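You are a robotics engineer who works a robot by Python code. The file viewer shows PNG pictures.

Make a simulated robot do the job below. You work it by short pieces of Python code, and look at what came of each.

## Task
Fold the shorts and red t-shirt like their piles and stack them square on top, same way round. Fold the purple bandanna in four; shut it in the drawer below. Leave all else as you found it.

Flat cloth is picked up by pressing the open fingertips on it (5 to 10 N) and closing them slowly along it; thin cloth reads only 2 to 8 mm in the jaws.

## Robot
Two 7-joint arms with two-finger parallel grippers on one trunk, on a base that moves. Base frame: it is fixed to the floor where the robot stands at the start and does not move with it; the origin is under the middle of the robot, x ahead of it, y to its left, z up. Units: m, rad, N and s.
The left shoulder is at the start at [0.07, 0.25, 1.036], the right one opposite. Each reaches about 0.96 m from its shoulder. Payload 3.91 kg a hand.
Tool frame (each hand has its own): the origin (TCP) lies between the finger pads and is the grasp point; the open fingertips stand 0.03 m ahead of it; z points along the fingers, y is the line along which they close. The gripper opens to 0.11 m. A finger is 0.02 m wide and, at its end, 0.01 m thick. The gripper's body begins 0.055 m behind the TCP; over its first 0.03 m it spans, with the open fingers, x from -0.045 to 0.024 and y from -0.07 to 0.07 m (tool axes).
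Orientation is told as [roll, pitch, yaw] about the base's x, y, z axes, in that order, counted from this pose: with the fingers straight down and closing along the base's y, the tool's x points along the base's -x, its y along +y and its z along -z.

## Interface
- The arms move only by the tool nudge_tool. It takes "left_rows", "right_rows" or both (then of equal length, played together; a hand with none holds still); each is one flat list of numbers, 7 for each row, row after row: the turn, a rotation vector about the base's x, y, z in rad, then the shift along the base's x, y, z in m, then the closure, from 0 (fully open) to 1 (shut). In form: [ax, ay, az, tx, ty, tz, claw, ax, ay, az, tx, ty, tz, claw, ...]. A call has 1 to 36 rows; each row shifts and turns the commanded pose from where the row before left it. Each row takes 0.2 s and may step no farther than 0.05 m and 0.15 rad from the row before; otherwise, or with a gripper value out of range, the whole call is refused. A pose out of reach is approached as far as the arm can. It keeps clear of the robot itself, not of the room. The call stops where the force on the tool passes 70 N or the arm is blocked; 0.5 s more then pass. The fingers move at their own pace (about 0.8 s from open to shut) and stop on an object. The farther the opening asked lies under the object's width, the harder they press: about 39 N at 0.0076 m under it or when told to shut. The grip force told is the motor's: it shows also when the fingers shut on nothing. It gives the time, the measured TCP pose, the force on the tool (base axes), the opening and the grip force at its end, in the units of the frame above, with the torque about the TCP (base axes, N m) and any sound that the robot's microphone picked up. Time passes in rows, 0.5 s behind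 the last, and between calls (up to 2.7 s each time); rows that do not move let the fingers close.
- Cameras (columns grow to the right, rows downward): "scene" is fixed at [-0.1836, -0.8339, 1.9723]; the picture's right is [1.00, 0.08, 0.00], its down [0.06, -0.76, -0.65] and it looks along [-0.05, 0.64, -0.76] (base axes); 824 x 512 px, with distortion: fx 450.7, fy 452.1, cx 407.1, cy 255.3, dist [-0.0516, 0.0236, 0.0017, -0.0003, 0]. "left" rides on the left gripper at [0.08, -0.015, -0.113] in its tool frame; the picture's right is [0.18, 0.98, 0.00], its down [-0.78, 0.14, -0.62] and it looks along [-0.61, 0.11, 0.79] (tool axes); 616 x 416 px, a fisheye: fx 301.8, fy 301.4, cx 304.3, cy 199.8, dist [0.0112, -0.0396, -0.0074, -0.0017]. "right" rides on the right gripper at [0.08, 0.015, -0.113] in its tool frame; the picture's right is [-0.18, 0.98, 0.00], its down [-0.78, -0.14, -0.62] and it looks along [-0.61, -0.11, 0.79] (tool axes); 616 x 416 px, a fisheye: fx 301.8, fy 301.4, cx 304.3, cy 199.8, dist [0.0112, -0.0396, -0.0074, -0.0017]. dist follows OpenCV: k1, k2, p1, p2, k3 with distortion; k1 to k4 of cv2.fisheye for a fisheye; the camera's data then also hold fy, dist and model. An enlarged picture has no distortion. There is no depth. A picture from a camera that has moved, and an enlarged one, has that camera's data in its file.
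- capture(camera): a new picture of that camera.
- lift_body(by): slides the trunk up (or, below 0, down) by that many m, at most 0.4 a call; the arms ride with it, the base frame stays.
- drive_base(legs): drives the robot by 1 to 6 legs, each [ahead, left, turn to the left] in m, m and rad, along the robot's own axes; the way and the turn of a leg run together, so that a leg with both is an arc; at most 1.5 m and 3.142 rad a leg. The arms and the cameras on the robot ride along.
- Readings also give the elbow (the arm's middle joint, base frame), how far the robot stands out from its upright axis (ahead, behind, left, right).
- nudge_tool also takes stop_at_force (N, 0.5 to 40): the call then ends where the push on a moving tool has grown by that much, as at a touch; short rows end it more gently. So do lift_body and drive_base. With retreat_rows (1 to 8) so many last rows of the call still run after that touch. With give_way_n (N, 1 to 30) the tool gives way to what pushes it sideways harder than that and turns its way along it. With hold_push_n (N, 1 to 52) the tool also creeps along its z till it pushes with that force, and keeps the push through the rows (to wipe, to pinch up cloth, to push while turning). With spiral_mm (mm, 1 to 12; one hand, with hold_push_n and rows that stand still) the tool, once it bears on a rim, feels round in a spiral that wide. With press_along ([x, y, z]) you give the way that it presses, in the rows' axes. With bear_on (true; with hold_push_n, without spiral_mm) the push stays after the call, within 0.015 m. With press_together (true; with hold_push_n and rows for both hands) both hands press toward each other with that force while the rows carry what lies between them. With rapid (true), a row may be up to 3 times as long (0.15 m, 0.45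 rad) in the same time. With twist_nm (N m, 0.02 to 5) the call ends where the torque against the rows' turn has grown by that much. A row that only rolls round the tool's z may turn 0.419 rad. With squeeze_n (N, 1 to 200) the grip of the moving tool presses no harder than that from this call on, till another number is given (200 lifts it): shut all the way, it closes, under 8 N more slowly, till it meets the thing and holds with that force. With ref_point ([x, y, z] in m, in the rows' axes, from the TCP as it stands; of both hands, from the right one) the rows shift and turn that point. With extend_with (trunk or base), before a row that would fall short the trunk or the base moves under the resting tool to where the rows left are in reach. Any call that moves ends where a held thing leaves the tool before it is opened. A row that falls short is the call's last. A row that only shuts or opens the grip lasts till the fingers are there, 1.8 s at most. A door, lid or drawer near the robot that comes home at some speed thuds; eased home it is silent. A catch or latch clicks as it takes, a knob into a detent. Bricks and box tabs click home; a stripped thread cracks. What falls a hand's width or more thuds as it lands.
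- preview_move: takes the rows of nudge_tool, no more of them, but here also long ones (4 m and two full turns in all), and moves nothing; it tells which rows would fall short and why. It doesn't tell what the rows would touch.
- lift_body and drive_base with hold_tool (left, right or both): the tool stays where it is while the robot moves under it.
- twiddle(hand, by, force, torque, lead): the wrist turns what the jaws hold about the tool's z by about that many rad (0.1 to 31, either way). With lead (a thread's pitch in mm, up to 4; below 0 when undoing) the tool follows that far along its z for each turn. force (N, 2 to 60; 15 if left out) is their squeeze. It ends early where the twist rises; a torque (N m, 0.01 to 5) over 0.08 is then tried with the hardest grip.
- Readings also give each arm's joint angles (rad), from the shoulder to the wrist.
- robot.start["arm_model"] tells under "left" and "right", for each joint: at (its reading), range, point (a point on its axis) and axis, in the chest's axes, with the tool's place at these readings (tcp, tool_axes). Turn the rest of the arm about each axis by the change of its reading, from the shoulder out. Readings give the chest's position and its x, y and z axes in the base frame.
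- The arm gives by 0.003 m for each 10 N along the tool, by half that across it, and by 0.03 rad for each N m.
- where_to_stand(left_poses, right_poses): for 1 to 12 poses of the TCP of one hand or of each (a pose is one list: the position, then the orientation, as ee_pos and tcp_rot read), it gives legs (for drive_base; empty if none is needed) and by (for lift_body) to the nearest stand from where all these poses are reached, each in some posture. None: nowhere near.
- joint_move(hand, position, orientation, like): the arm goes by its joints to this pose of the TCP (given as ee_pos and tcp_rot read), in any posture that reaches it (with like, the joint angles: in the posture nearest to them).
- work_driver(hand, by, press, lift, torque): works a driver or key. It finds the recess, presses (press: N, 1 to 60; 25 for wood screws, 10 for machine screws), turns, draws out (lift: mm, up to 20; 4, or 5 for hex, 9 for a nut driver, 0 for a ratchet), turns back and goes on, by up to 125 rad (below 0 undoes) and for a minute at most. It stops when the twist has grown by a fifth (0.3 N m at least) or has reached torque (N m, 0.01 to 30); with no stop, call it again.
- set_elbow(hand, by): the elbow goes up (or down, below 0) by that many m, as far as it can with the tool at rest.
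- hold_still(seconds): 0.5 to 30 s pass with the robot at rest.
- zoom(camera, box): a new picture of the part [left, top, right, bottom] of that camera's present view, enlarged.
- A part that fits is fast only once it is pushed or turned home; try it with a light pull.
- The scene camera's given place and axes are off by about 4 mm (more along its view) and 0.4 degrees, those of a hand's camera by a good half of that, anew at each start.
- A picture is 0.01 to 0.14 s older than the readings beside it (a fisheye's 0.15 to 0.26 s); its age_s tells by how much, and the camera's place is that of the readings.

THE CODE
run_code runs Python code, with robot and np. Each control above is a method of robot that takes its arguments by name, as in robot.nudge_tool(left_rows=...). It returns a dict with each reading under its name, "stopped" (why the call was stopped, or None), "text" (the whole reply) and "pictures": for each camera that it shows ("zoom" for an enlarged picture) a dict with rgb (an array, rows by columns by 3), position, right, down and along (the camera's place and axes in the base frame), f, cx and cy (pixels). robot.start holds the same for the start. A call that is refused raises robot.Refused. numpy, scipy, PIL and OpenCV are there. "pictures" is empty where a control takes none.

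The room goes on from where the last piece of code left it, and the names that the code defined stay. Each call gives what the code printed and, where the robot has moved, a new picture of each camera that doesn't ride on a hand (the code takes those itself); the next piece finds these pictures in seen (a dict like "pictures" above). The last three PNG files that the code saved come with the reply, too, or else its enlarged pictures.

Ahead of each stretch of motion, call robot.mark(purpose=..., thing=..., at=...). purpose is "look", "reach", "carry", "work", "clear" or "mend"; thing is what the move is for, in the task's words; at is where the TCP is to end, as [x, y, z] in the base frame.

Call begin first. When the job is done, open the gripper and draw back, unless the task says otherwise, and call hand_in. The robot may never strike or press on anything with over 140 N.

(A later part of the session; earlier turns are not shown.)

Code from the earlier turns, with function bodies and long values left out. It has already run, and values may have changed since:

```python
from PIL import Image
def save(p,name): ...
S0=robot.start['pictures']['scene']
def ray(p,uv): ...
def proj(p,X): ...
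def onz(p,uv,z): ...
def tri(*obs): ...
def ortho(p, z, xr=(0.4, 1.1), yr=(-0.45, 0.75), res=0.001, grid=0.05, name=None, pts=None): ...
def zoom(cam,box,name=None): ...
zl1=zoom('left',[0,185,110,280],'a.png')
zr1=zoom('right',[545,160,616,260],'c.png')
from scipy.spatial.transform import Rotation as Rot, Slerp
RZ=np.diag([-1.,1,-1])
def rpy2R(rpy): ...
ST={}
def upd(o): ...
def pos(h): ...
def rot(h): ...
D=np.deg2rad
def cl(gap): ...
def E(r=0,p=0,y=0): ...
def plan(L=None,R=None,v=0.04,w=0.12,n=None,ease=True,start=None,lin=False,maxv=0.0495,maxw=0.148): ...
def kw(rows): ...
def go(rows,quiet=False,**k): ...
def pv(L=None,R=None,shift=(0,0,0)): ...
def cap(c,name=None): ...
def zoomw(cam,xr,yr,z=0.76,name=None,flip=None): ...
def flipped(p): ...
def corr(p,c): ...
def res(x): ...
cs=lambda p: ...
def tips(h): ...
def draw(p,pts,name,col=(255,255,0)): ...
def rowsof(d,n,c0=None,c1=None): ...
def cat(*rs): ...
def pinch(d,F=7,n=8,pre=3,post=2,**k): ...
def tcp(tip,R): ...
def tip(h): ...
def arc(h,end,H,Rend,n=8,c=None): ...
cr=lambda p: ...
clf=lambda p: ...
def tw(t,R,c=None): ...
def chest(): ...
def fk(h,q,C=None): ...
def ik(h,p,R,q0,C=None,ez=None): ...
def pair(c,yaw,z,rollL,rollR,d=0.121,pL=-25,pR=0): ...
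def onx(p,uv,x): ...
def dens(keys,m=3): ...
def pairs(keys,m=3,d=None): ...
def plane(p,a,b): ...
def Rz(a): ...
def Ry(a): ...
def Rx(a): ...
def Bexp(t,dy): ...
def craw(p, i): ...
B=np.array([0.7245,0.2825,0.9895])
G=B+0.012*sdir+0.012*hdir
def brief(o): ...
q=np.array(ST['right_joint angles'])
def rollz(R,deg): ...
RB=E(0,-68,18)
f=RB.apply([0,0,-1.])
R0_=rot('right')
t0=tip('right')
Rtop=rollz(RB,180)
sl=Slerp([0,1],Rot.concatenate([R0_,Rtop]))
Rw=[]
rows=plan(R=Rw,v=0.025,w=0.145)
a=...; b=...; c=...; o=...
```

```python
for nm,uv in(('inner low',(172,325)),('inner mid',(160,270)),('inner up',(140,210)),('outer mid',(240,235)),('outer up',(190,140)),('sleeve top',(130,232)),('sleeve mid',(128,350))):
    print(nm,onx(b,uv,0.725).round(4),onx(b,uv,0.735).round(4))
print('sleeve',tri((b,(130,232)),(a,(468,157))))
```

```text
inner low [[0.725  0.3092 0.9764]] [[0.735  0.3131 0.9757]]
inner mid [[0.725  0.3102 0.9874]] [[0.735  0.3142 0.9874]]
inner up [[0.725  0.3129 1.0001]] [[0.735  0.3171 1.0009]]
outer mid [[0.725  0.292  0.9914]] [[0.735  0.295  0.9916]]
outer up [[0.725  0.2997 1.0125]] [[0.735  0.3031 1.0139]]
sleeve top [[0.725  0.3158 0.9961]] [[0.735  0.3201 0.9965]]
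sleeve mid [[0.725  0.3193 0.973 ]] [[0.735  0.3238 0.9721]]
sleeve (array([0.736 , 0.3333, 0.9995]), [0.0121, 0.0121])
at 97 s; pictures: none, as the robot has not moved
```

```python
RB=E(0,-68,13)
Rw=[tw([0.713,0.2915,0.999],RB,cl(0.039)),tw([0.747,0.2985,0.985],RB,cl(0.039))]
robot.mark(purpose='reach',thing='red t-shirt',at=Rw[-1][0].tolist())
rows=plan(R=Rw,v=0.013,w=0.06); o=go(rows)
b=flipped(zoom('right',[245,70,385,190])); save(b,'b.png')
a=flipped(zoom('left',[330,70,440,170])); save(a,'a.png')
```

```text
t 99.1 stop=None
 L p=[0.77, 0.3297, 1.2525] rpy=[-16.1, 12.1, 126.0] F=[0.3, -0.2, -0.6] gap=0.0022 gf=39.5 elb=[0.43, 0.58, 1.38] q=[2.65, -0.07, -2.3, 1.09, 2.58, -1.4, 3.01]
 R p=[0.7199, 0.2922, 0.996] rpy=[0.2, -67.8, 13.0] F=[-0.2, 0.6, -1.5] gap=0.0403 gf=0.0 elb=[0.51, -0.07, 1.24] q=[2.23, 0.56, -2.16, 2.33, 0.52, -1.15, 1.97]
 right joints allow a turn about the tool's z of: [2.967, -5.411] | stops so far: 1
at 100 s; pictures: scene, b.png, a.png
```

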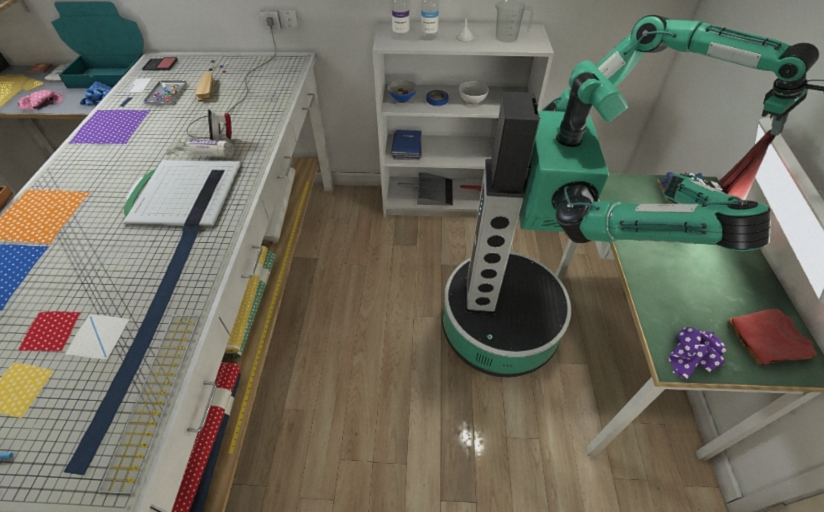

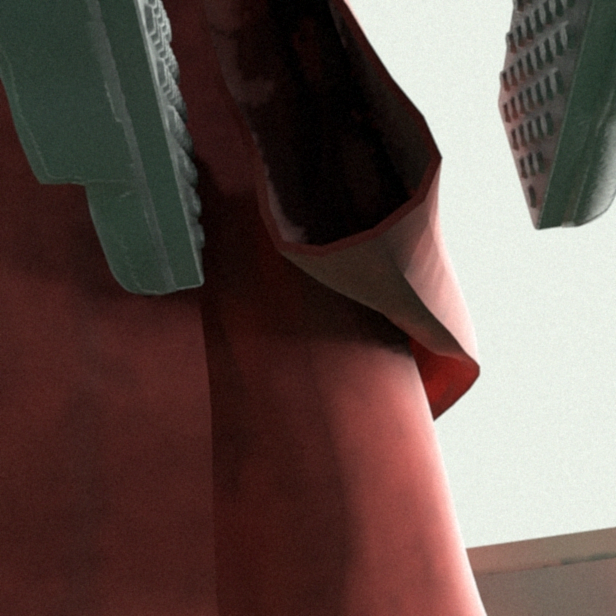

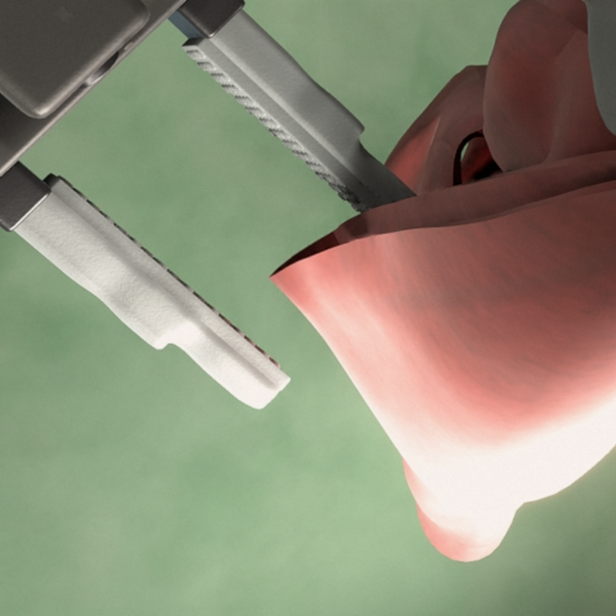

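```python
f=rot('right').apply([0,0,-1.])
robot.mark(purpose='reach',thing='red t-shirt',at=(pos('right')+0.006*f).tolist())
r=cat(rowsof({'right':0.006*f},2,None,cl(0.03)),rowsof({'right':[0,0,0]},3,cl(0.03),1.0),rowsof({'right':[0,0,0]},1,1.0,1.0))
o=go(r)
b=flipped(zoom('right',[245,70,385,190])); save(b,'b.png')
a=flipped(zoom('left',[330,70,440,170])); save(a,'a.png')
```

```text
t 115.8 stop=None
 L p=[0.7701, 0.3298, 1.2525] rpy=[-16.1, 12.1, 126.0] F=[0.2, -0.4, -0.6] gap=0.0022 gf=39.3 elb=[0.43, 0.58, 1.38] q=[2.65, -0.07, -2.3, 1.09, 2.58, -1.4, 3.01]
 R p=[0.7255, 0.2933, 0.9939] rpy=[-0.2, -67.5, 13.5] F=[-0.1, 0.5, -1.7] gap=0.0029 gf=9.4 elb=[0.51, -0.07, 1.24] q=[2.22, 0.55, -2.16, 2.31, 0.53, -1.14, 1.96]
 left_mean force: [0.21, -0.29, -0.59] | right_mean force: [-0.13, 0.49, -1.57] | right joints allow a turn about the tool's z of: [2.967, -5.411] | stops so far: 1
at 116 s; pictures: scene, b.png, a.png
```

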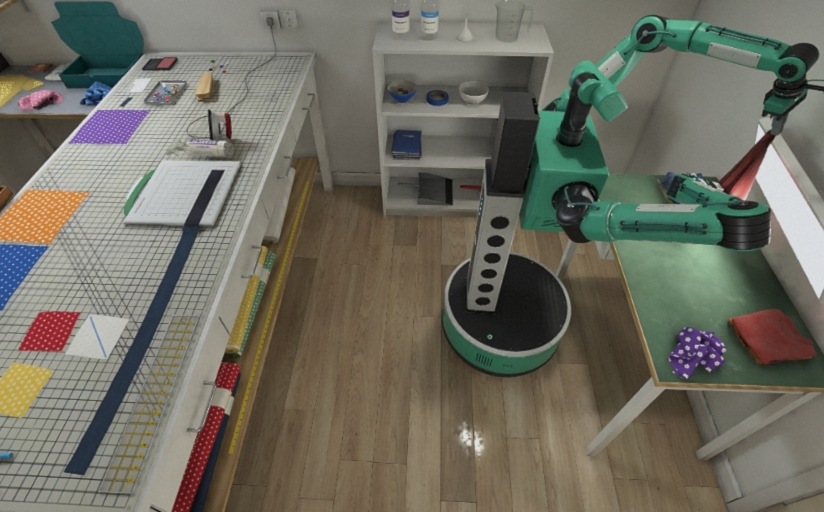

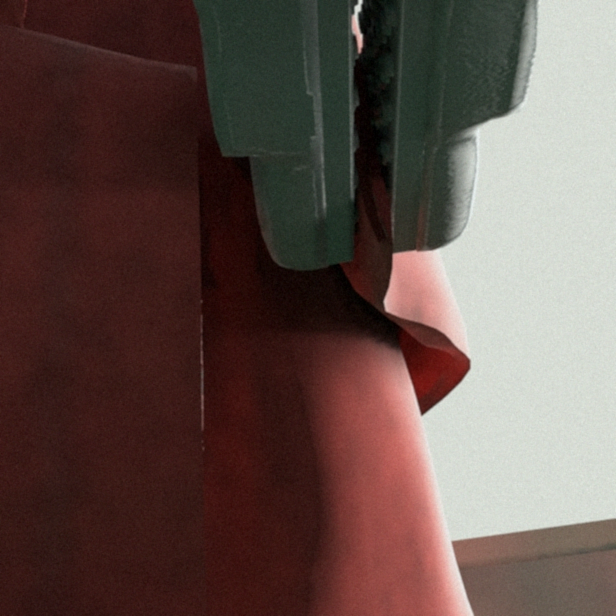

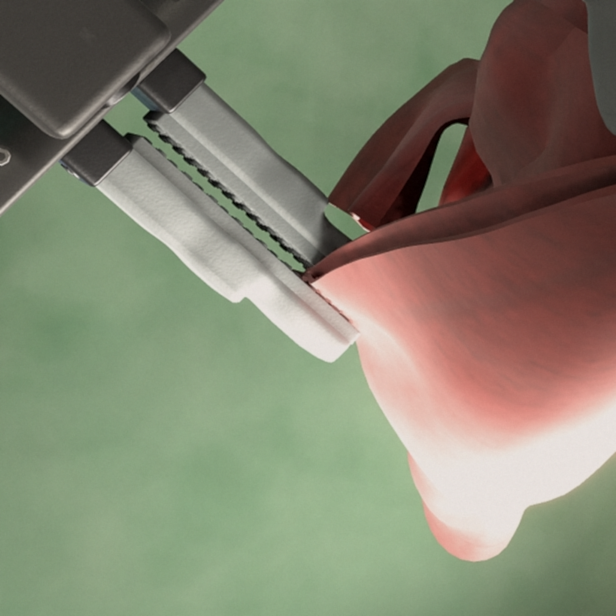

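```python
tl,tr=tip('left'),tip('right'); dh=np.linalg.norm(tl-tr); print(dh)
Lw=[];Rw=[]; v0=(tr-tl)/dh; v1=np.array([0,-1.,0]); ang=np.arccos(v0@v1)
sl=Slerp([0,1],Rot.concatenate([rot('right'),Ry(-22)*E(0,-12,90)]))
for s_ in np.linspace(0,1,9)[1:]:
    l=tl+(np.array([0.74,0.365,1.20])-tl)*s_; v=(np.sin((1-s_)*ang)*v0+np.sin(s_*ang)*v1)/np.sin(ang)
    Lw.append(tw(l,Ry(-20)*Rz(128*(1-s_)))); Rw.append(tw(l+v*(dh-0.012*np.sin(np.pi*s_)-0.006*s_),sl(s_)))
rows=plan(L=Lw,R=Rw,v=0.03,w=0.12); print(len(rows['left']))
o=robot.preview_move(**kw(rows)); print(o['text'])
if 'every row is in reach' in o['text']:
    robot.mark(purpose='work',thing='red t-shirt',at=Rw[-1][0].tolist())
    o=go(rows)
    c=zoom('scene',[650,110,810,290],'c.png'); cap('left','l.png'); cap('right','r.png')
```

```text
0.24536410682472407
21
every row is in reach
t 120.5 stop=None
 L p=[0.7295, 0.3649, 1.2282] rpy=[-0.2, -19.8, 0.3] F=[0.7, -0.7, -0.3] gap=0.0022 gf=39.1 elb=[0.49, 0.69, 1.34] q=[2.45, 0.2, -1.83, 1.36, 2.11, -1.56, 1.1]
 R p=[0.729, 0.1195, 1.2268] rpy=[-22.6, -11.2, 94.5] F=[-0.2, 1.1, -1.2] gap=0.0029 gf=9.1 elb=[0.39, -0.15, 1.27] q=[2.56, 0.81, -1.97, 1.62, 2.13, -1.46, -0.85]
 left joints allow a turn about the tool's z of: [4.189, -2.269] | right joints allow a turn about the tool's z of: [4.014, -2.269] | stops so far: 1
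at 121 s; pictures: scene, c.png, l.png, r.png
```

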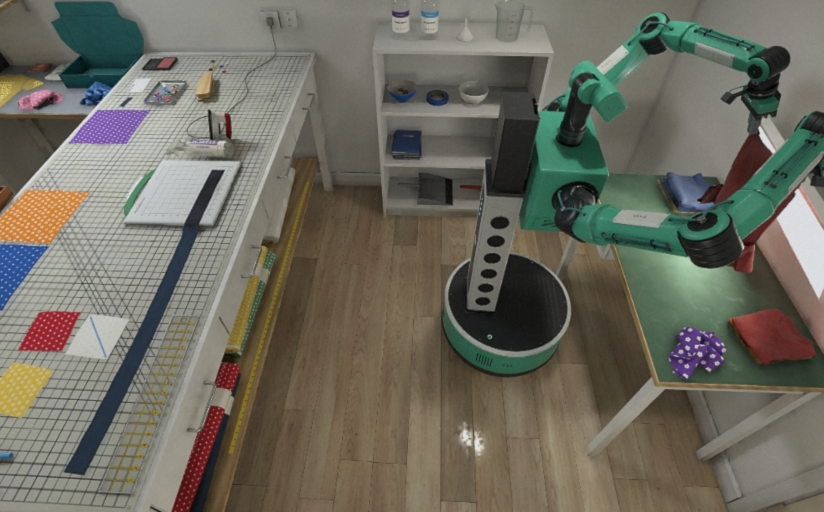

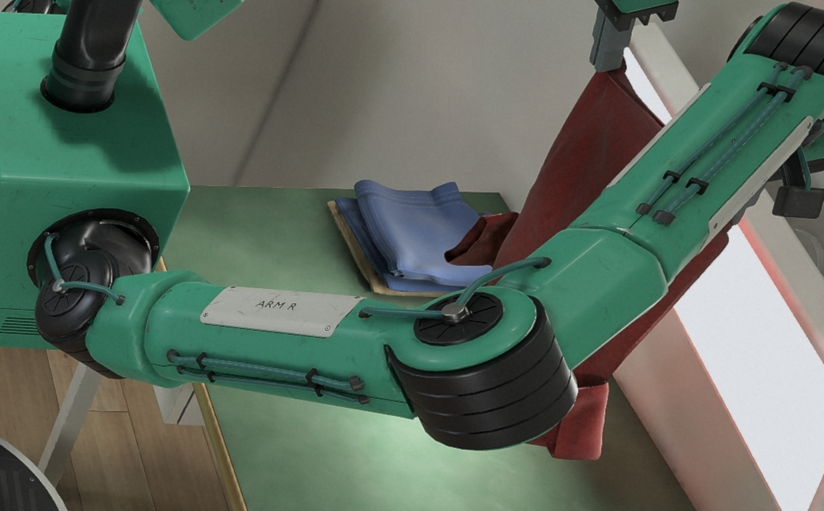

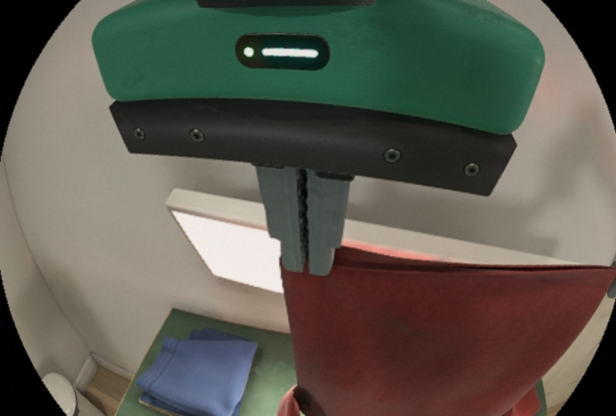

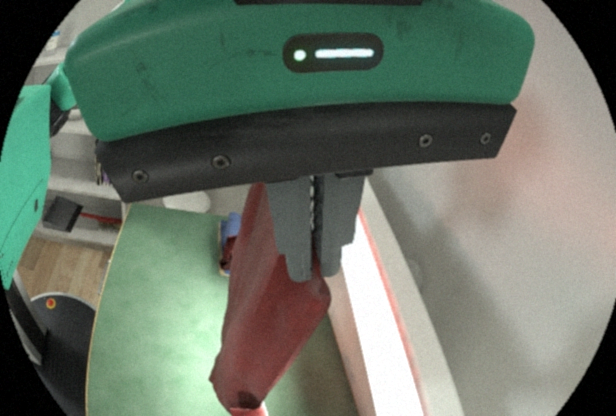

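```python
a=flipped(zoom('left',[60,0,340,60])); save(a,'a.png')
b=flipped(zoom('right',[320,0,420,100])); save(b,'b.png')
c=zoom('scene',[690,175,780,280],'c.png')
print(proj(cap('left'),[[0.74,0.24,0.83],[0.76,0.24,0.83],[0.78,0.24,0.83]]),proj(cs(S0),[[0.74,0.24,0.85],[0.86,0.24,0.85],[0.86,0.24,0.78]]))
```

```text
[[239.21522172 -32.94476333]
 [238.09391402 -22.16307469]
 [237.10500793 -11.45211236]] [[709.56910413 243.40798853]
 [745.49768224 245.47473088]
 [734.29490067 258.81472345]]
at 122 s; pictures: a.png, b.png, c.png
```

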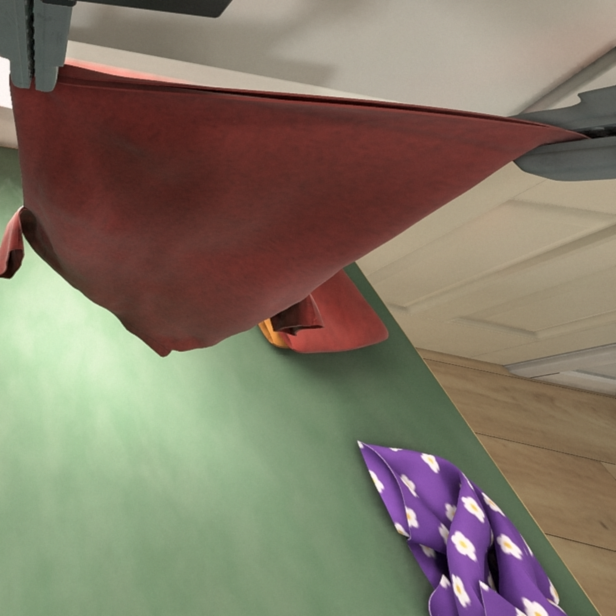

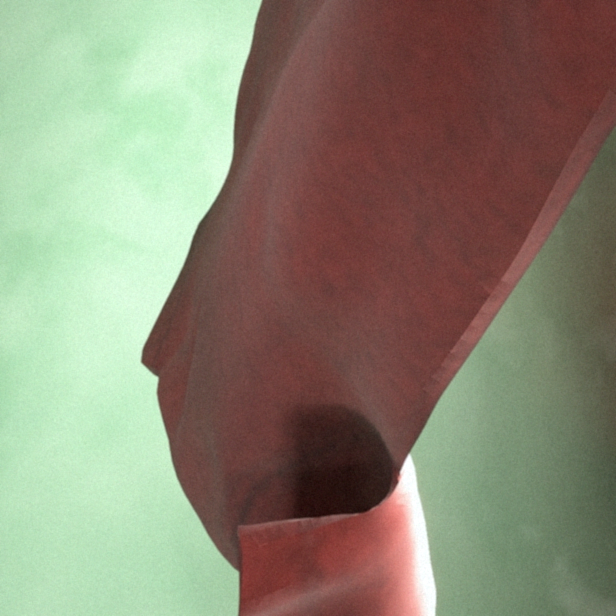

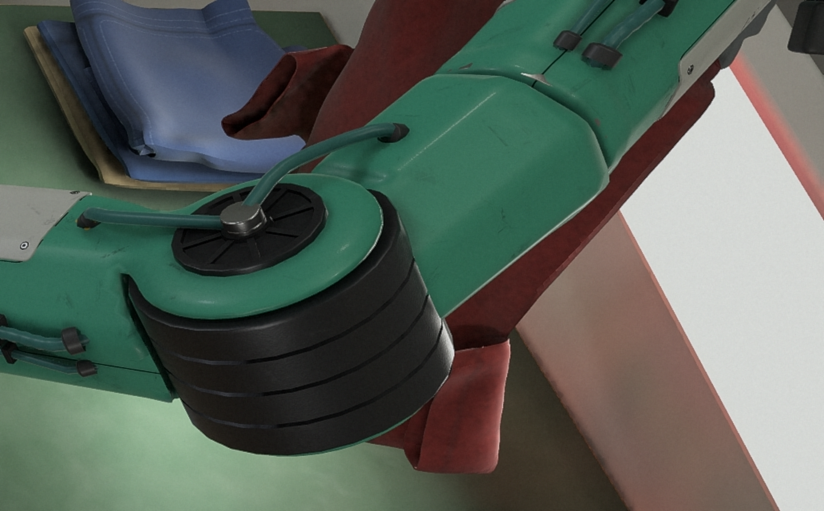

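```python
a=flipped(zoom('left',[170,0,310,12]))
im=np.asarray(a['rgb']).astype(float); Image.fromarray((255*(im/255)**0.6).astype(np.uint8)).save('a.png')
b=flipped(zoom('right',[365,10,425,70])); im=np.asarray(b['rgb']).astype(float); Image.fromarray((255*(im/255)**0.7).astype(np.uint8)).save('b.png')
```

```text
at 122 s; pictures: a.png, b.png
```

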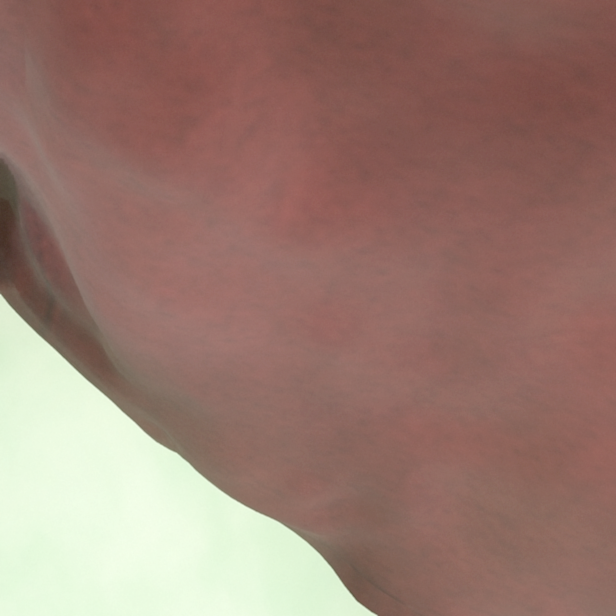

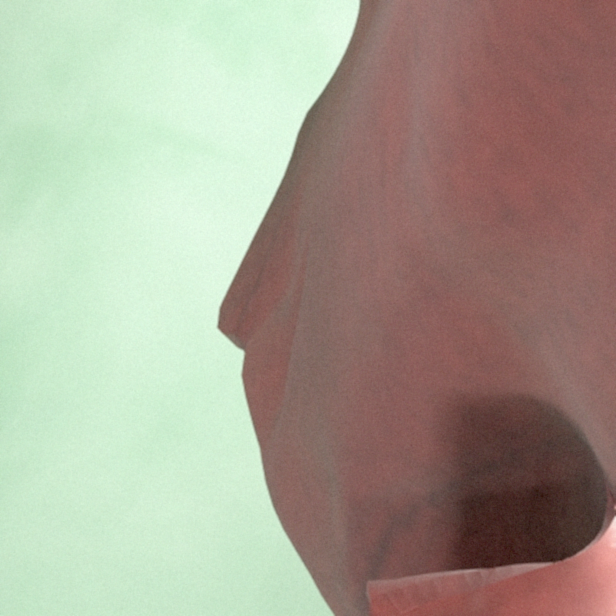

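```python
a=flipped(zoom('left',[150,0,330,4]))
def bright(p,name,g=0.6,crop=None,s=1):
    im=np.asarray(p['rgb']).astype(float); im=(255*(im/255)**g).astype(np.uint8)
    I=Image.fromarray(im)
    if crop: I=I.crop(crop); I=I.resize((int(I.width*s),int(I.height*s)),Image.BICUBIC)
    I.save(name)
bright(a,'a.png',0.6)
a3=flipped(zoom('left',[120,0,330,4])); bright(a3,'b.png',0.6,(100,380,460,616),2.2)
```

```text
at 122 s; pictures: a.png, b.png
```

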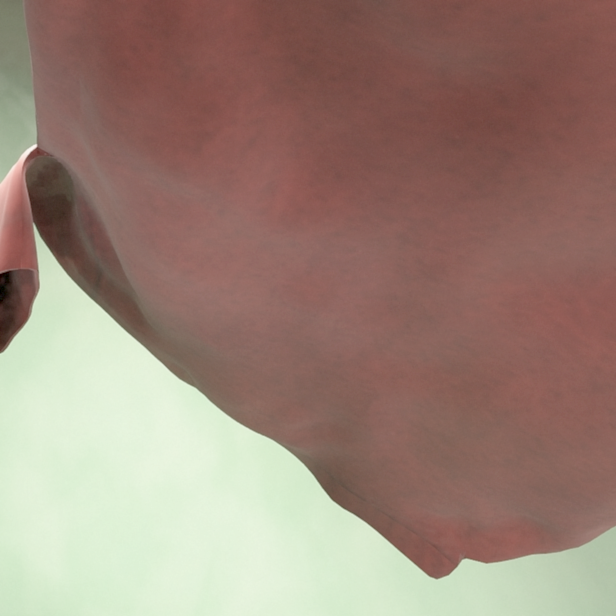

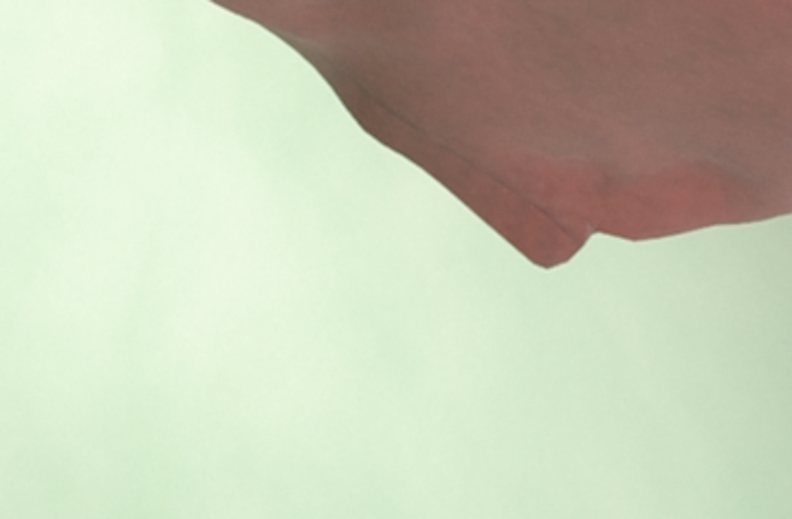

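```python
print('collar tip',tri((a,(438,577)),(b,(218,325))))
print('R sleeve',tri((cs(c),(497,472)),(flipped(zoom('left',[60,0,340,60])),(324,325))), 'L sleeve',onx(cs(c),(222,125),0.72))
print(tip('left'),tip('right'))
```

```text
collar tip (array([0.7085, 0.188 , 0.8409]), [0.0009, 0.0009])
R sleeve (array([0.7484, 0.0497, 0.9367]), [0.0064, 0.0064]) L sleeve [[0.72       0.38879563 0.90869983]]
[0.7396744  0.36486087 1.19997802] [0.7400898  0.12575086 1.19963489]
at 122 s; pictures: 272_zoom.png
```

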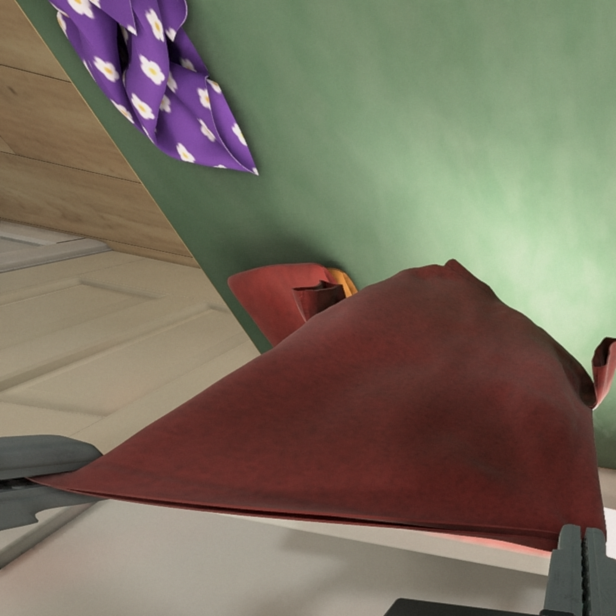

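```python
def hemwp(keys,m=2):
    L=[];R=[]
    for x,z,pl,pr,lean,yl,sep in dens(keys,m):
        L.append(tw([x,yl,z],Ry(pl))); R.append(tw([x+0.004,yl-sep,z],Ry(pr)*E(0,lean,90)))
    return L,R
K1=[[0.74,1.20,-20,-22,-12,0.365,0.239],[0.86,1.17,-24,-25,-12,0.37,0.239],[0.915,1.125,-26,-27,-12,0.372,0.24],[0.89,1.098,-26,-27,-12,0.372,0.24],[0.82,1.07,-26,-27,-13,0.372,0.24],[0.70,0.962,-24,-25,-16,0.372,0.24]]
K2=[K1[-1],[0.60,0.865,-22,-22,-20,0.372,0.24],[0.53,0.79,-20,-17,-25,0.372,0.24],[0.497,0.757,-20,-15,-27,0.372,0.24]]
La,Ra=hemwp(K1); Lb,Rb=hemwp(K2)
rows=plan(L=La,R=Ra,v=0.033); print(len(rows['left']))
o=robot.preview_move(**kw(plan(L=La+Lb,R=Ra+Rb,v=0.035))); print(o['text'])
if 'every row is in reach' in o['text']:
    robot.mark(purpose='work',thing='red t-shirt',at=Rb[-1][0].tolist())
    o=go(rows)
    c=zoom('scene',[670,190,790,300],'c.png'); cap('left','l.png'); cap('right','r.png')
```

```text
16
right hand would fall short: row 21, 22, 23, 24 (row 21: joint 4 at its end (1 is at the shoulder); short by 0.012 m and 0.017 rad; the last pose is in reach with the trunk moved by 0.05 m; with extend_with the robot looks for a place from which the rows are in reach)
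at 122 s; pictures: scene
```

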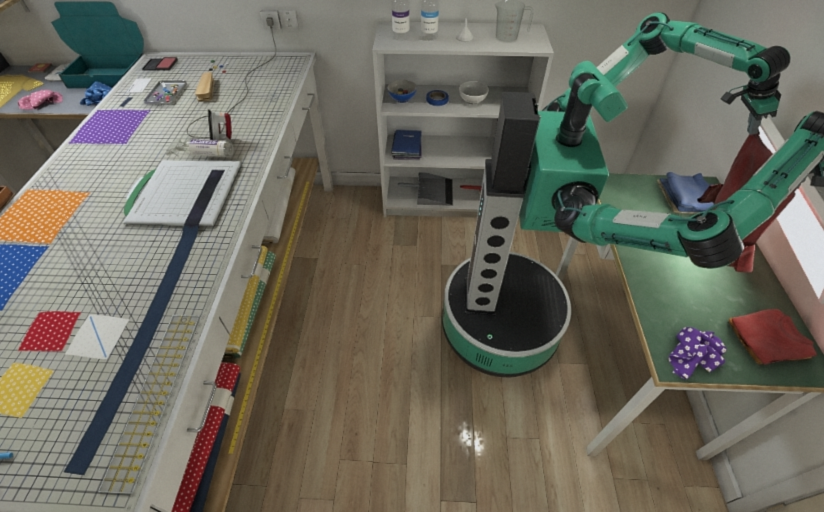

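```python
o=robot.preview_move(**kw(rows)); print(o['text'])
if 'every row is in reach' in o['text']:
    robot.mark(purpose='work',thing='red t-shirt',at=Ra[-1][0].tolist())
    o=go(rows)
    c=zoom('scene',[670,190,790,300],'c.png'); cap('left','l.png'); cap('right','r.png')
```

```text
every row is in reach
t 124.5 stop=stopped in row 10 (right hand): the force on the tool passed its limit at 82 N (the readings are from after the stop); the commanded pose is now the measured one
 L p=[0.8802, 0.3696, 1.1352] rpy=[0.0, -26.8, 0.0] F=[-1.4, -0.9, 1.2] gap=0.0022 gf=38.7 elb=[0.55, 0.65, 1.28] q=[2.23, 0.12, -1.95, 1.14, 1.89, -1.33, 0.95]
 R p=[0.8946, 0.1221, 1.1495] rpy=[-31.7, -11.2, 95.8] F=[1.2, 0.5, 2.6] gap=0.0029 gf=8.6 elb=[0.48, -0.11, 1.25] q=[2.28, 0.66, -2.01, 1.34, 1.98, -1.15, -1.01]
 left joints allow a turn about the tool's z of: [3.84, -2.094] | right joints allow a turn about the tool's z of: [4.189, -1.92] | stops so far: 2, the hardest at 82 N | stopped in row 10 (right hand): the force on the tool passed its limit at 82 N (the readings are from after the stop); the commanded pose is now the measured one
at 126 s; hardest force stop 82 N; pictures: scene, c.png, l.png, r.png
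```

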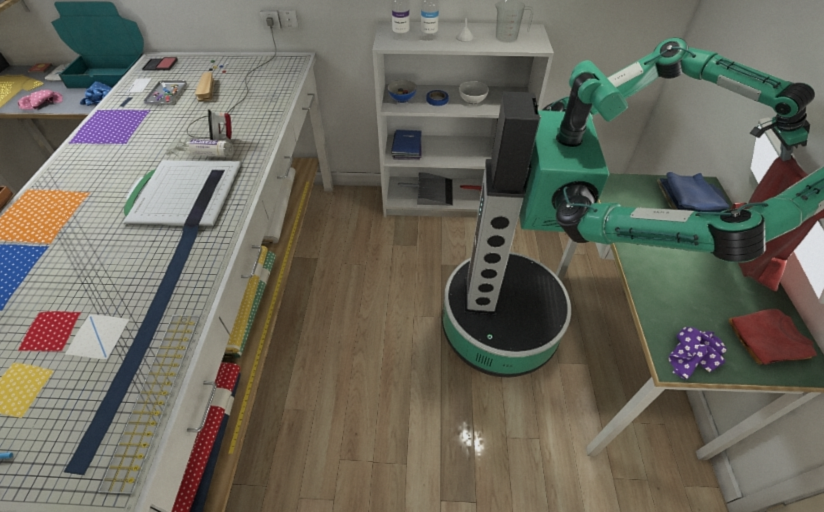

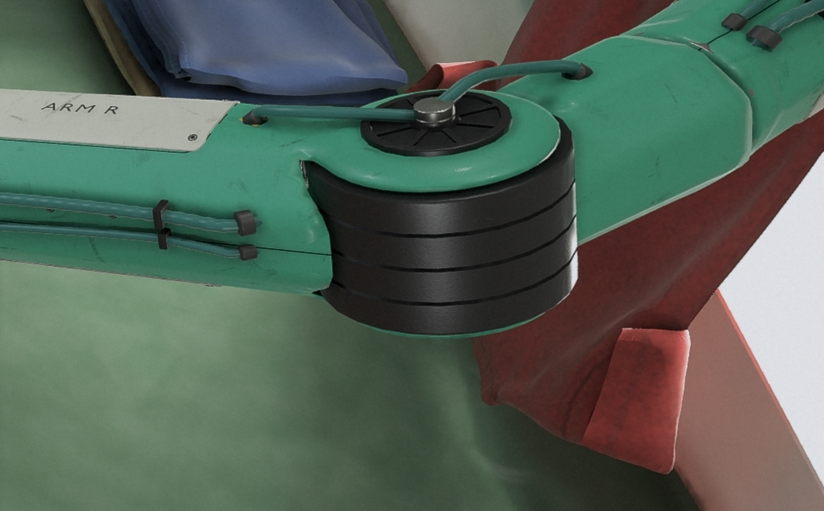

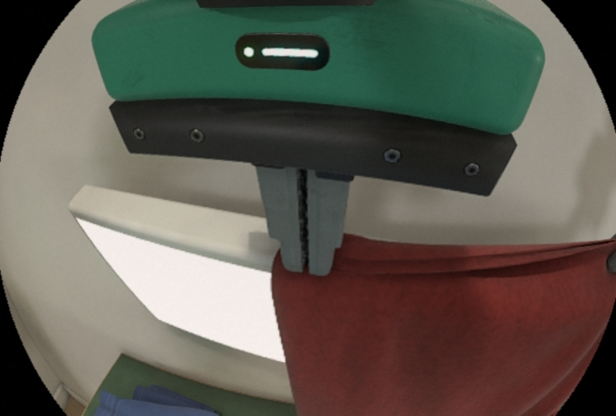

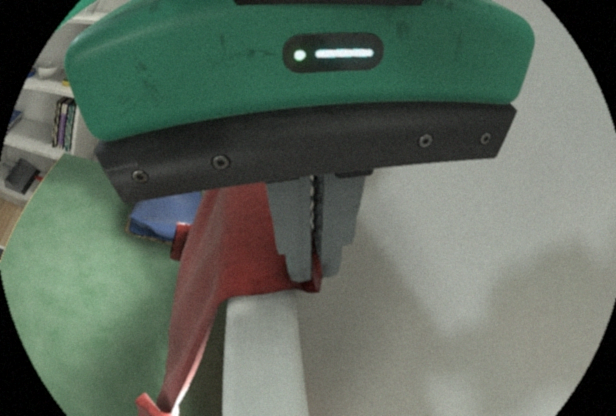

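```python
L4f=flipped(cap('left')); R4f=flipped(cap('right'))
print('tips',tip('left'),tip('right'))
print('top-left front corner',tri((cs(S0),(759,123)),(L4f,(76,218))),' back',tri((cs(S0),(769,118)),(L4f,(87,186))))
print('bottom-left',tri((cs(S0),(751,175)),(L4f,(157,319))))
pa=flipped(zoom('left',[430,70,570,240])); save(pa,'a.png')
pc=zoom('scene',[735,105,824,320],'c.png')
pb=flipped(zoom('right',[270,0,420,160])); save(pb,'b.png')
```

```text
tips [0.89373307 0.3696     1.10842583] [0.90977689 0.12861325 1.12445525]
top-left front corner (array([0.9557, 0.6493, 1.0607]), [0.0014, 0.0014])  back (array([0.959 , 0.6207, 1.0997]), [0.0014, 0.0014])
bottom-left (array([1.0261, 0.6164, 0.8542]), [0.0034, 0.0034])
at 128 s; pictures: a.png, c.png, b.png
```

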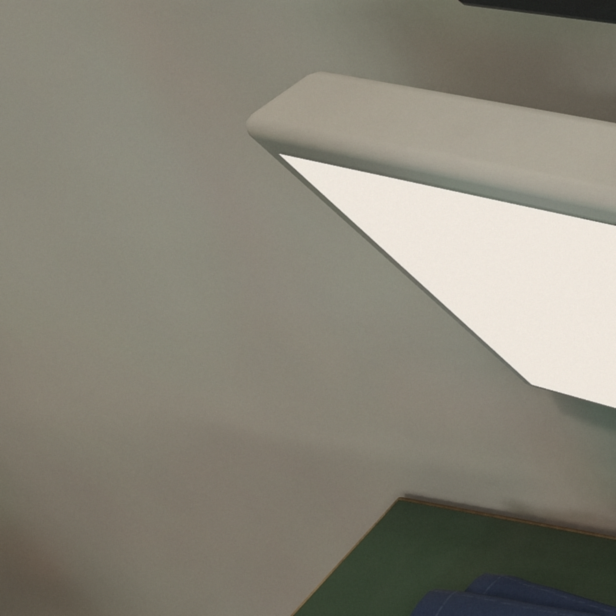

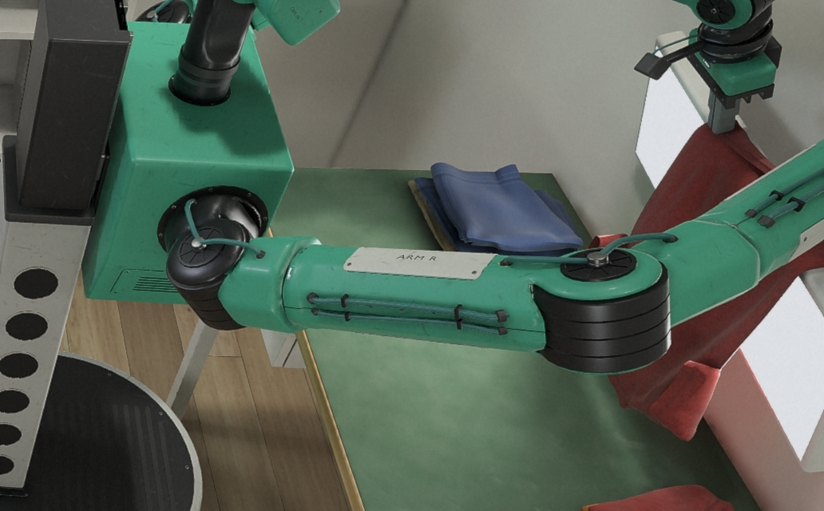

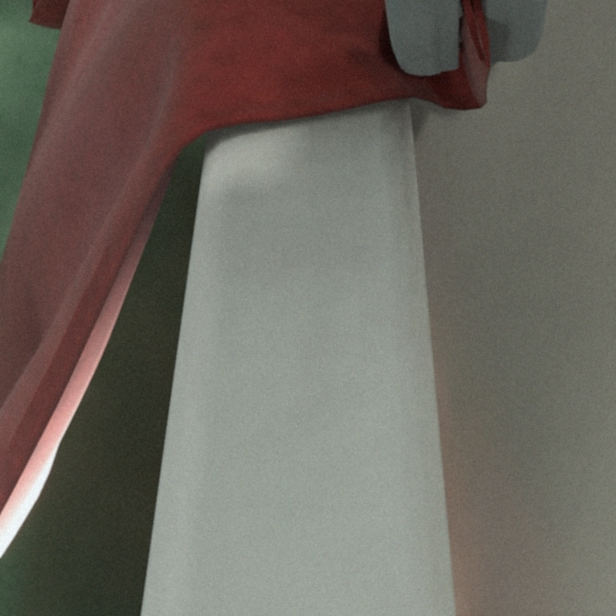

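```python
def camat(ref,p_ref,R_ref,p,R):
    q=dict(ref); dR=R*R_ref.inv()
    for k in('right','down','along'): q[k]=dR.apply(ref[k])
    q['position']=np.array(p)+dR.apply(ref['position']-p_ref); return q
c81=camat(L4f,pos('left'),rot('left'),[0.6084,0.4121,1.2251],E(-0.1,-21.8,-4.9))
c120=camat(L4f,pos('left'),rot('left'),[0.7295,0.3649,1.2282],E(-0.2,-19.8,0.3))
print('TL',tri((c81,(213,183)),(c120,(171,208)),(pa,(279,153)),(cs(S0),(759,123))), tri((c81,(213,183)),(c120,(171,208)),(pa,(279,153))))
print('BL',tri((c81,(238,253)),(c120,(219,276)),(pa,(532,384)),(cs(S0),(751,175)),(zr1,(535,208))))
print('BR',tri((c81,(509,283)),(cs(pc),(802,458)),(zl1,(284,494))))
# top edges as lines: planes from left camera and right camera
for nm,A,Bq in(('front top edge',plane(pa,(248,128),(612,205)),plane(pb,(203,160),(141,612))),('back top edge',plane(pa,(318,72),(612,124)),plane(pb,(411,105),(456,612)))):
    for y in(-0.05,0.13,0.37,0.6):
        M=np.array([A[0][[0,2]],Bq[0][[0,2]]]); print(nm,y,np.linalg.solve(M,[A[1]-A[0][1]*y,Bq[1]-Bq[0][1]*y]).round(3))
```

```text
TL (array([0.9125, 0.5882, 1.0945]), [0.0005, 0.0018, 0.0033, 0.0036]) (array([0.9147, 0.589 , 1.0924]), [0.0014, 0.0013, 0.0023])
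BL (array([0.9786, 0.5708, 0.9064]), [0.0054, 0.0069, 0.0067, 0.0149, 0.0125])
BR (array([ 0.9305, -0.0164,  0.9182]), [0.0085, 0.0011, 0.0082])
front top edge -0.05 [0.855 1.106]
front top edge 0.13 [0.869 1.106]
front top edge 0.37 [0.888 1.105]
front top edge 0.6 [0.906 1.104]
back top edge -0.05 [0.884 1.12 ]
back top edge 0.13 [0.9   1.118]
back top edge 0.37 [0.922 1.114]
back top edge 0.6 [0.942 1.11 ]
at 128 s; pictures: none, as the robot has not moved
```

```python
from scipy.spatial import cKDTree
PP=[]
for y in np.arange(-0.07,0.625,0.01):
    xt=0.859+0.079*y
    for z in np.arange(0.885,1.111,0.01): PP.append([xt+0.33*(1.105-z),y,z])
    for s_ in np.arange(0,0.045,0.01): PP.append([xt+s_,y,1.107+0.35*s_])
    for s_ in np.arange(0,0.08,0.01): PP.append([xt+0.073+s_,y,0.885+0.35*s_])
for y in np.arange(-0.5,1.0,0.02):
    for z in np.arange(0.74,1.6,0.02): PP.append([1.015-0.02*y,y,z])
PT=cKDTree(np.array(PP))
def handpts(h,p,R,gap=0.01):
    A=R.as_matrix()@RZ; s=-0.015 if h=='left' else 0.015; q=[]
    for z in(0.024,0,-0.025,-0.05):
        for sy in(1,-1): q.append([0,sy*(gap/2+0.005),z,0.012])
    for x in(-0.03,0.024):
        for y in(-0.072,-0.035,0,0.035,0.072):
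            for z in(-0.055,-0.085,-0.11): q.append([x,y,z,0.004])
    for y in(-0.025,0.025):
        for z in(-0.07,-0.125): q.append([-0.055,y,z,0.004])
    q+=[[0.088,s,-0.125,0.028],[0,0,-0.14,0.05],[0,0,-0.19,0.085]]
    q=np.array(q); return p+q[:,:3]@A.T,q[:,3]
def track(rows,start=None):
    out={}
    for h,r in rows.items():
        p,R=(start[h][0].copy(),start[h][1]) if start else (pos(h),rot(h)); T=[]
        for a in r: p=p+a[3:6]; R=Rot.from_rotvec(a[:3])*R; T.append((p.copy(),R,0.11*(1-a[6])))
        out[h]=T
    return out
def clear(rows,start=None):
    for h,T in track(rows,start).items():
        dp=[];dz=[]
        for p,R,g in T:
            P,r=handpts(h,p,R,g); dp.append((PT.query(P)[0]-r).min()); on=(P[:,0]>0.44)&(P[:,1]>-0.25)&(P[:,1]<0.75); on[:8]=False
            dz.append((P[on,2]-r[on]).min()-0.74 if on.any() else 1)
        print(h,'panel min %.3f at row %d (last %.3f); body over table %.3f'%(min(dp),np.argmin(dp)+1,dp[-1],min(dz)))
def pvr(rows):
    o=robot.preview_move(**kw(rows)); ok='every row is in reach' in o['text']; print(len(next(iter(rows.values()))),'rows:',o['text']); clear(rows); return ok
def hem2(keys,m=3):
    # cx,cy,z,yaw,tilt(body way),leanL,leanR,twistL
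    L=[];R=[]
    for cx,cy,z,yw,tl_,lL,lR,tL in dens(keys,m):
        u=Rz(yw).apply([0,0.12,0]); c_=np.array([cx,cy,z])
        L.append(tw(c_+u,Rz(yw)*Ry(tl_)*Rx(lL)*Rz(tL))); R.append(tw(c_-u,Rz(yw)*Ry(tl_)*E(0,lR,90)))
    return L,R
tl,tr=tip('left'),tip('right')
esc=([tw(tl+[-0.012,0,0.022],rot('left')),tw([0.82,0.37,1.15],Ry(-26))],[tw(tr+[-0.012,0,0.016],rot('right')),tw([0.825,0.13,1.15],Ry(-27)*E(0,-12,90))])
K=[[0.822,0.25,1.15,0,-26,0,-12,0],[0.73,0.30,1.15,25,-22,0,-3,-4],[0.69,0.40,1.145,60,-16,-8,14,-10],[0.68,0.475,1.125,90,-12,-15,26,-18]]
La,Ra=hem2(K); rowsA=plan(L=esc[0]+La,R=esc[1]+Ra,v=0.033); pvr(rowsA)
K2=[K[-1],[0.68,0.455,1.095,90,-14,-15,26,-18],[0.68,0.39,1.06,90,-16,-15,26,-20],[0.68,0.27,0.945,90,-18,-15,24,-24],[0.68,0.16,0.835,90,-20,-15,20,-26],[0.68,0.09,0.76,90,-20,-15,16,-28]]
Lb,Rb=hem2(K2,2); pvr(plan(L=esc[0]+La+Lb,R=esc[1]+Ra+Rb,v=0.04,w=0.14))
```

```text
19 rows: every row is in reach
left panel min 0.008 at row 1 (last 0.302); body over table 0.442
right panel min 0.007 at row 1 (last 0.089); body over table 0.419
29 rows: left hand would fall short: row 25, 27, 28, 29 (row 25: the arm would meet the robot's body; short by 0.03 m and 0.017 rad; no clear posture reaches the last pose from here; it does with the base -0.071 m ahead and -0.071 to the left; it does with the tool turned by [-0.489, -0.105, -0.175] rad about the base axes; with extend_with the robot looks for a place from which the rows are in reach)
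left panel min 0.011 at row 1 (last 0.299); body over table 0.079
right panel min 0.010 at row 1 (last 0.048); body over table 0.060
at 128 s; pictures: scene
```

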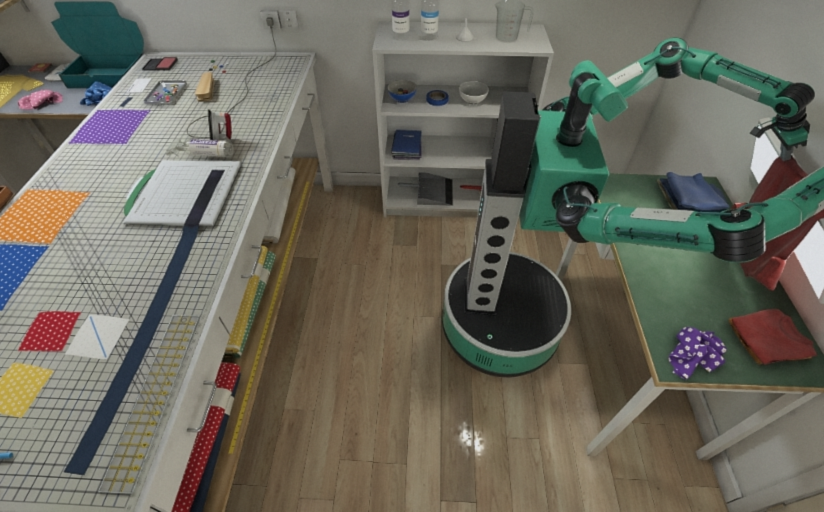

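```python
robot.mark(purpose='mend',thing='red t-shirt',at=Ra[-1][0].tolist())
o=go(rowsA)
c=zoom('scene',[640,130,790,260],'c.png'); cap('left','l.png'); cap('right','r.png')
```

```text
t 132.7 stop=None
 L p=[0.5531, 0.4715, 1.1534] rpy=[-10.7, -16.0, 71.9] F=[0.3, -0.4, -0.4] gap=0.0020 gf=39.2 elb=[0.39, 0.78, 1.37] q=[2.72, 0.45, -1.93, 2.03, 2.27, -1.55, 2.55]
 R p=[0.788, 0.4719, 1.1514] rpy=[-12.7, 25.3, 174.3] F=[-0.2, -0.1, -0.9] gap=0.0029 gf=9.2 elb=[0.54, 0.1, 1.29] q=[2.26, 0.1, -1.79, 1.33, 1.91, -1.27, -1.88]
 left joints allow a turn about the tool's z of: [5.76, -0.524] | right joints allow a turn about the tool's z of: [5.236, -1.047] | stops so far: 2, the hardest at 82 N
at 134 s; pictures: scene, c.png, l.png, r.png
```

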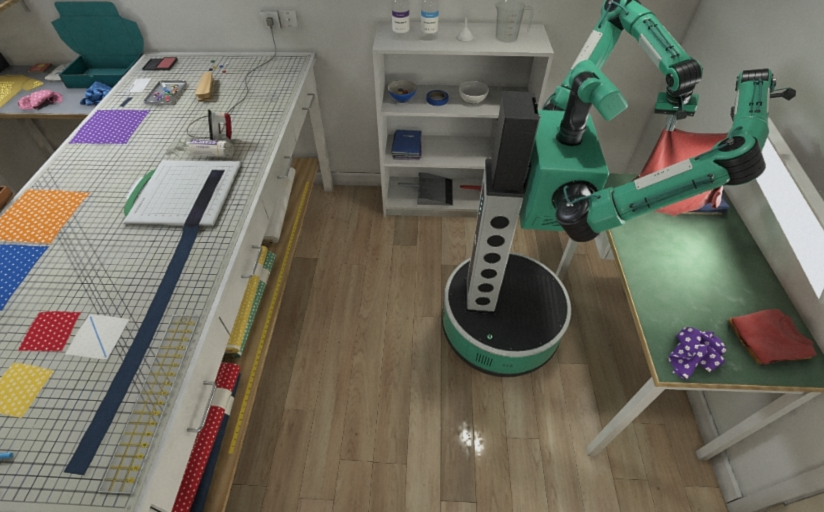

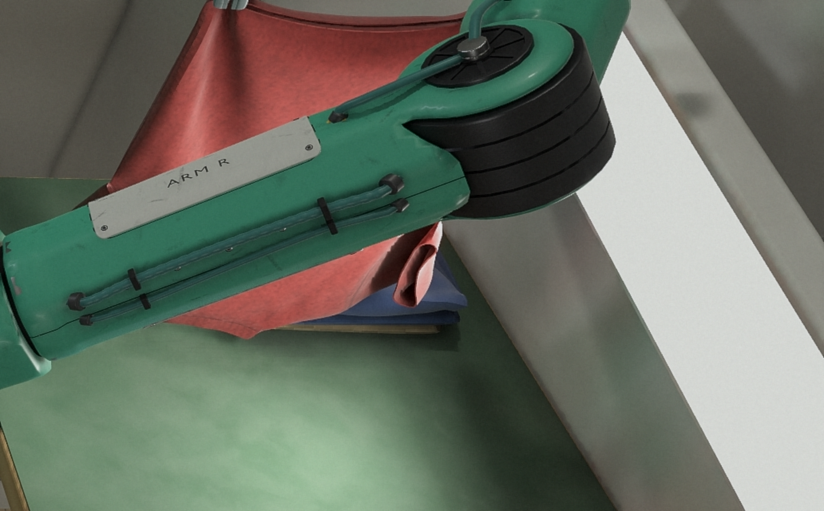

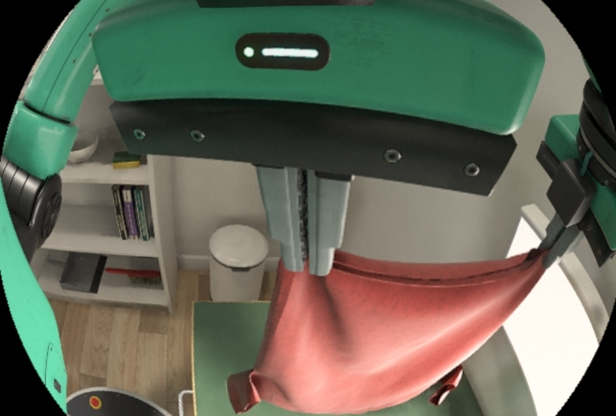

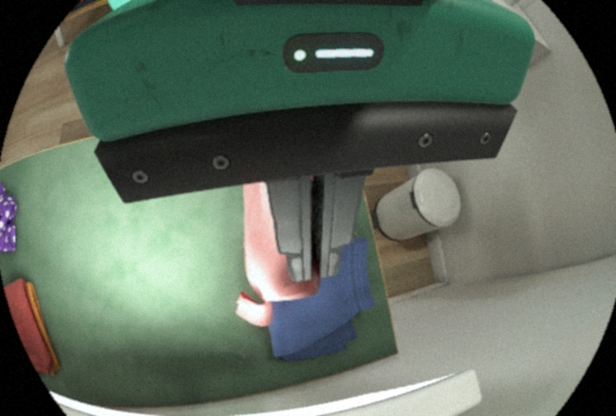

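```python
c=zoom('scene',[655,195,705,220],'c.png')
a=flipped(zoom('left',[150,0,390,20])); save(a,'a.png')
b=flipped(zoom('right',[280,80,400,230])); save(b,'b.png')
```

```text
at 134 s; pictures: c.png, a.png, b.png
```

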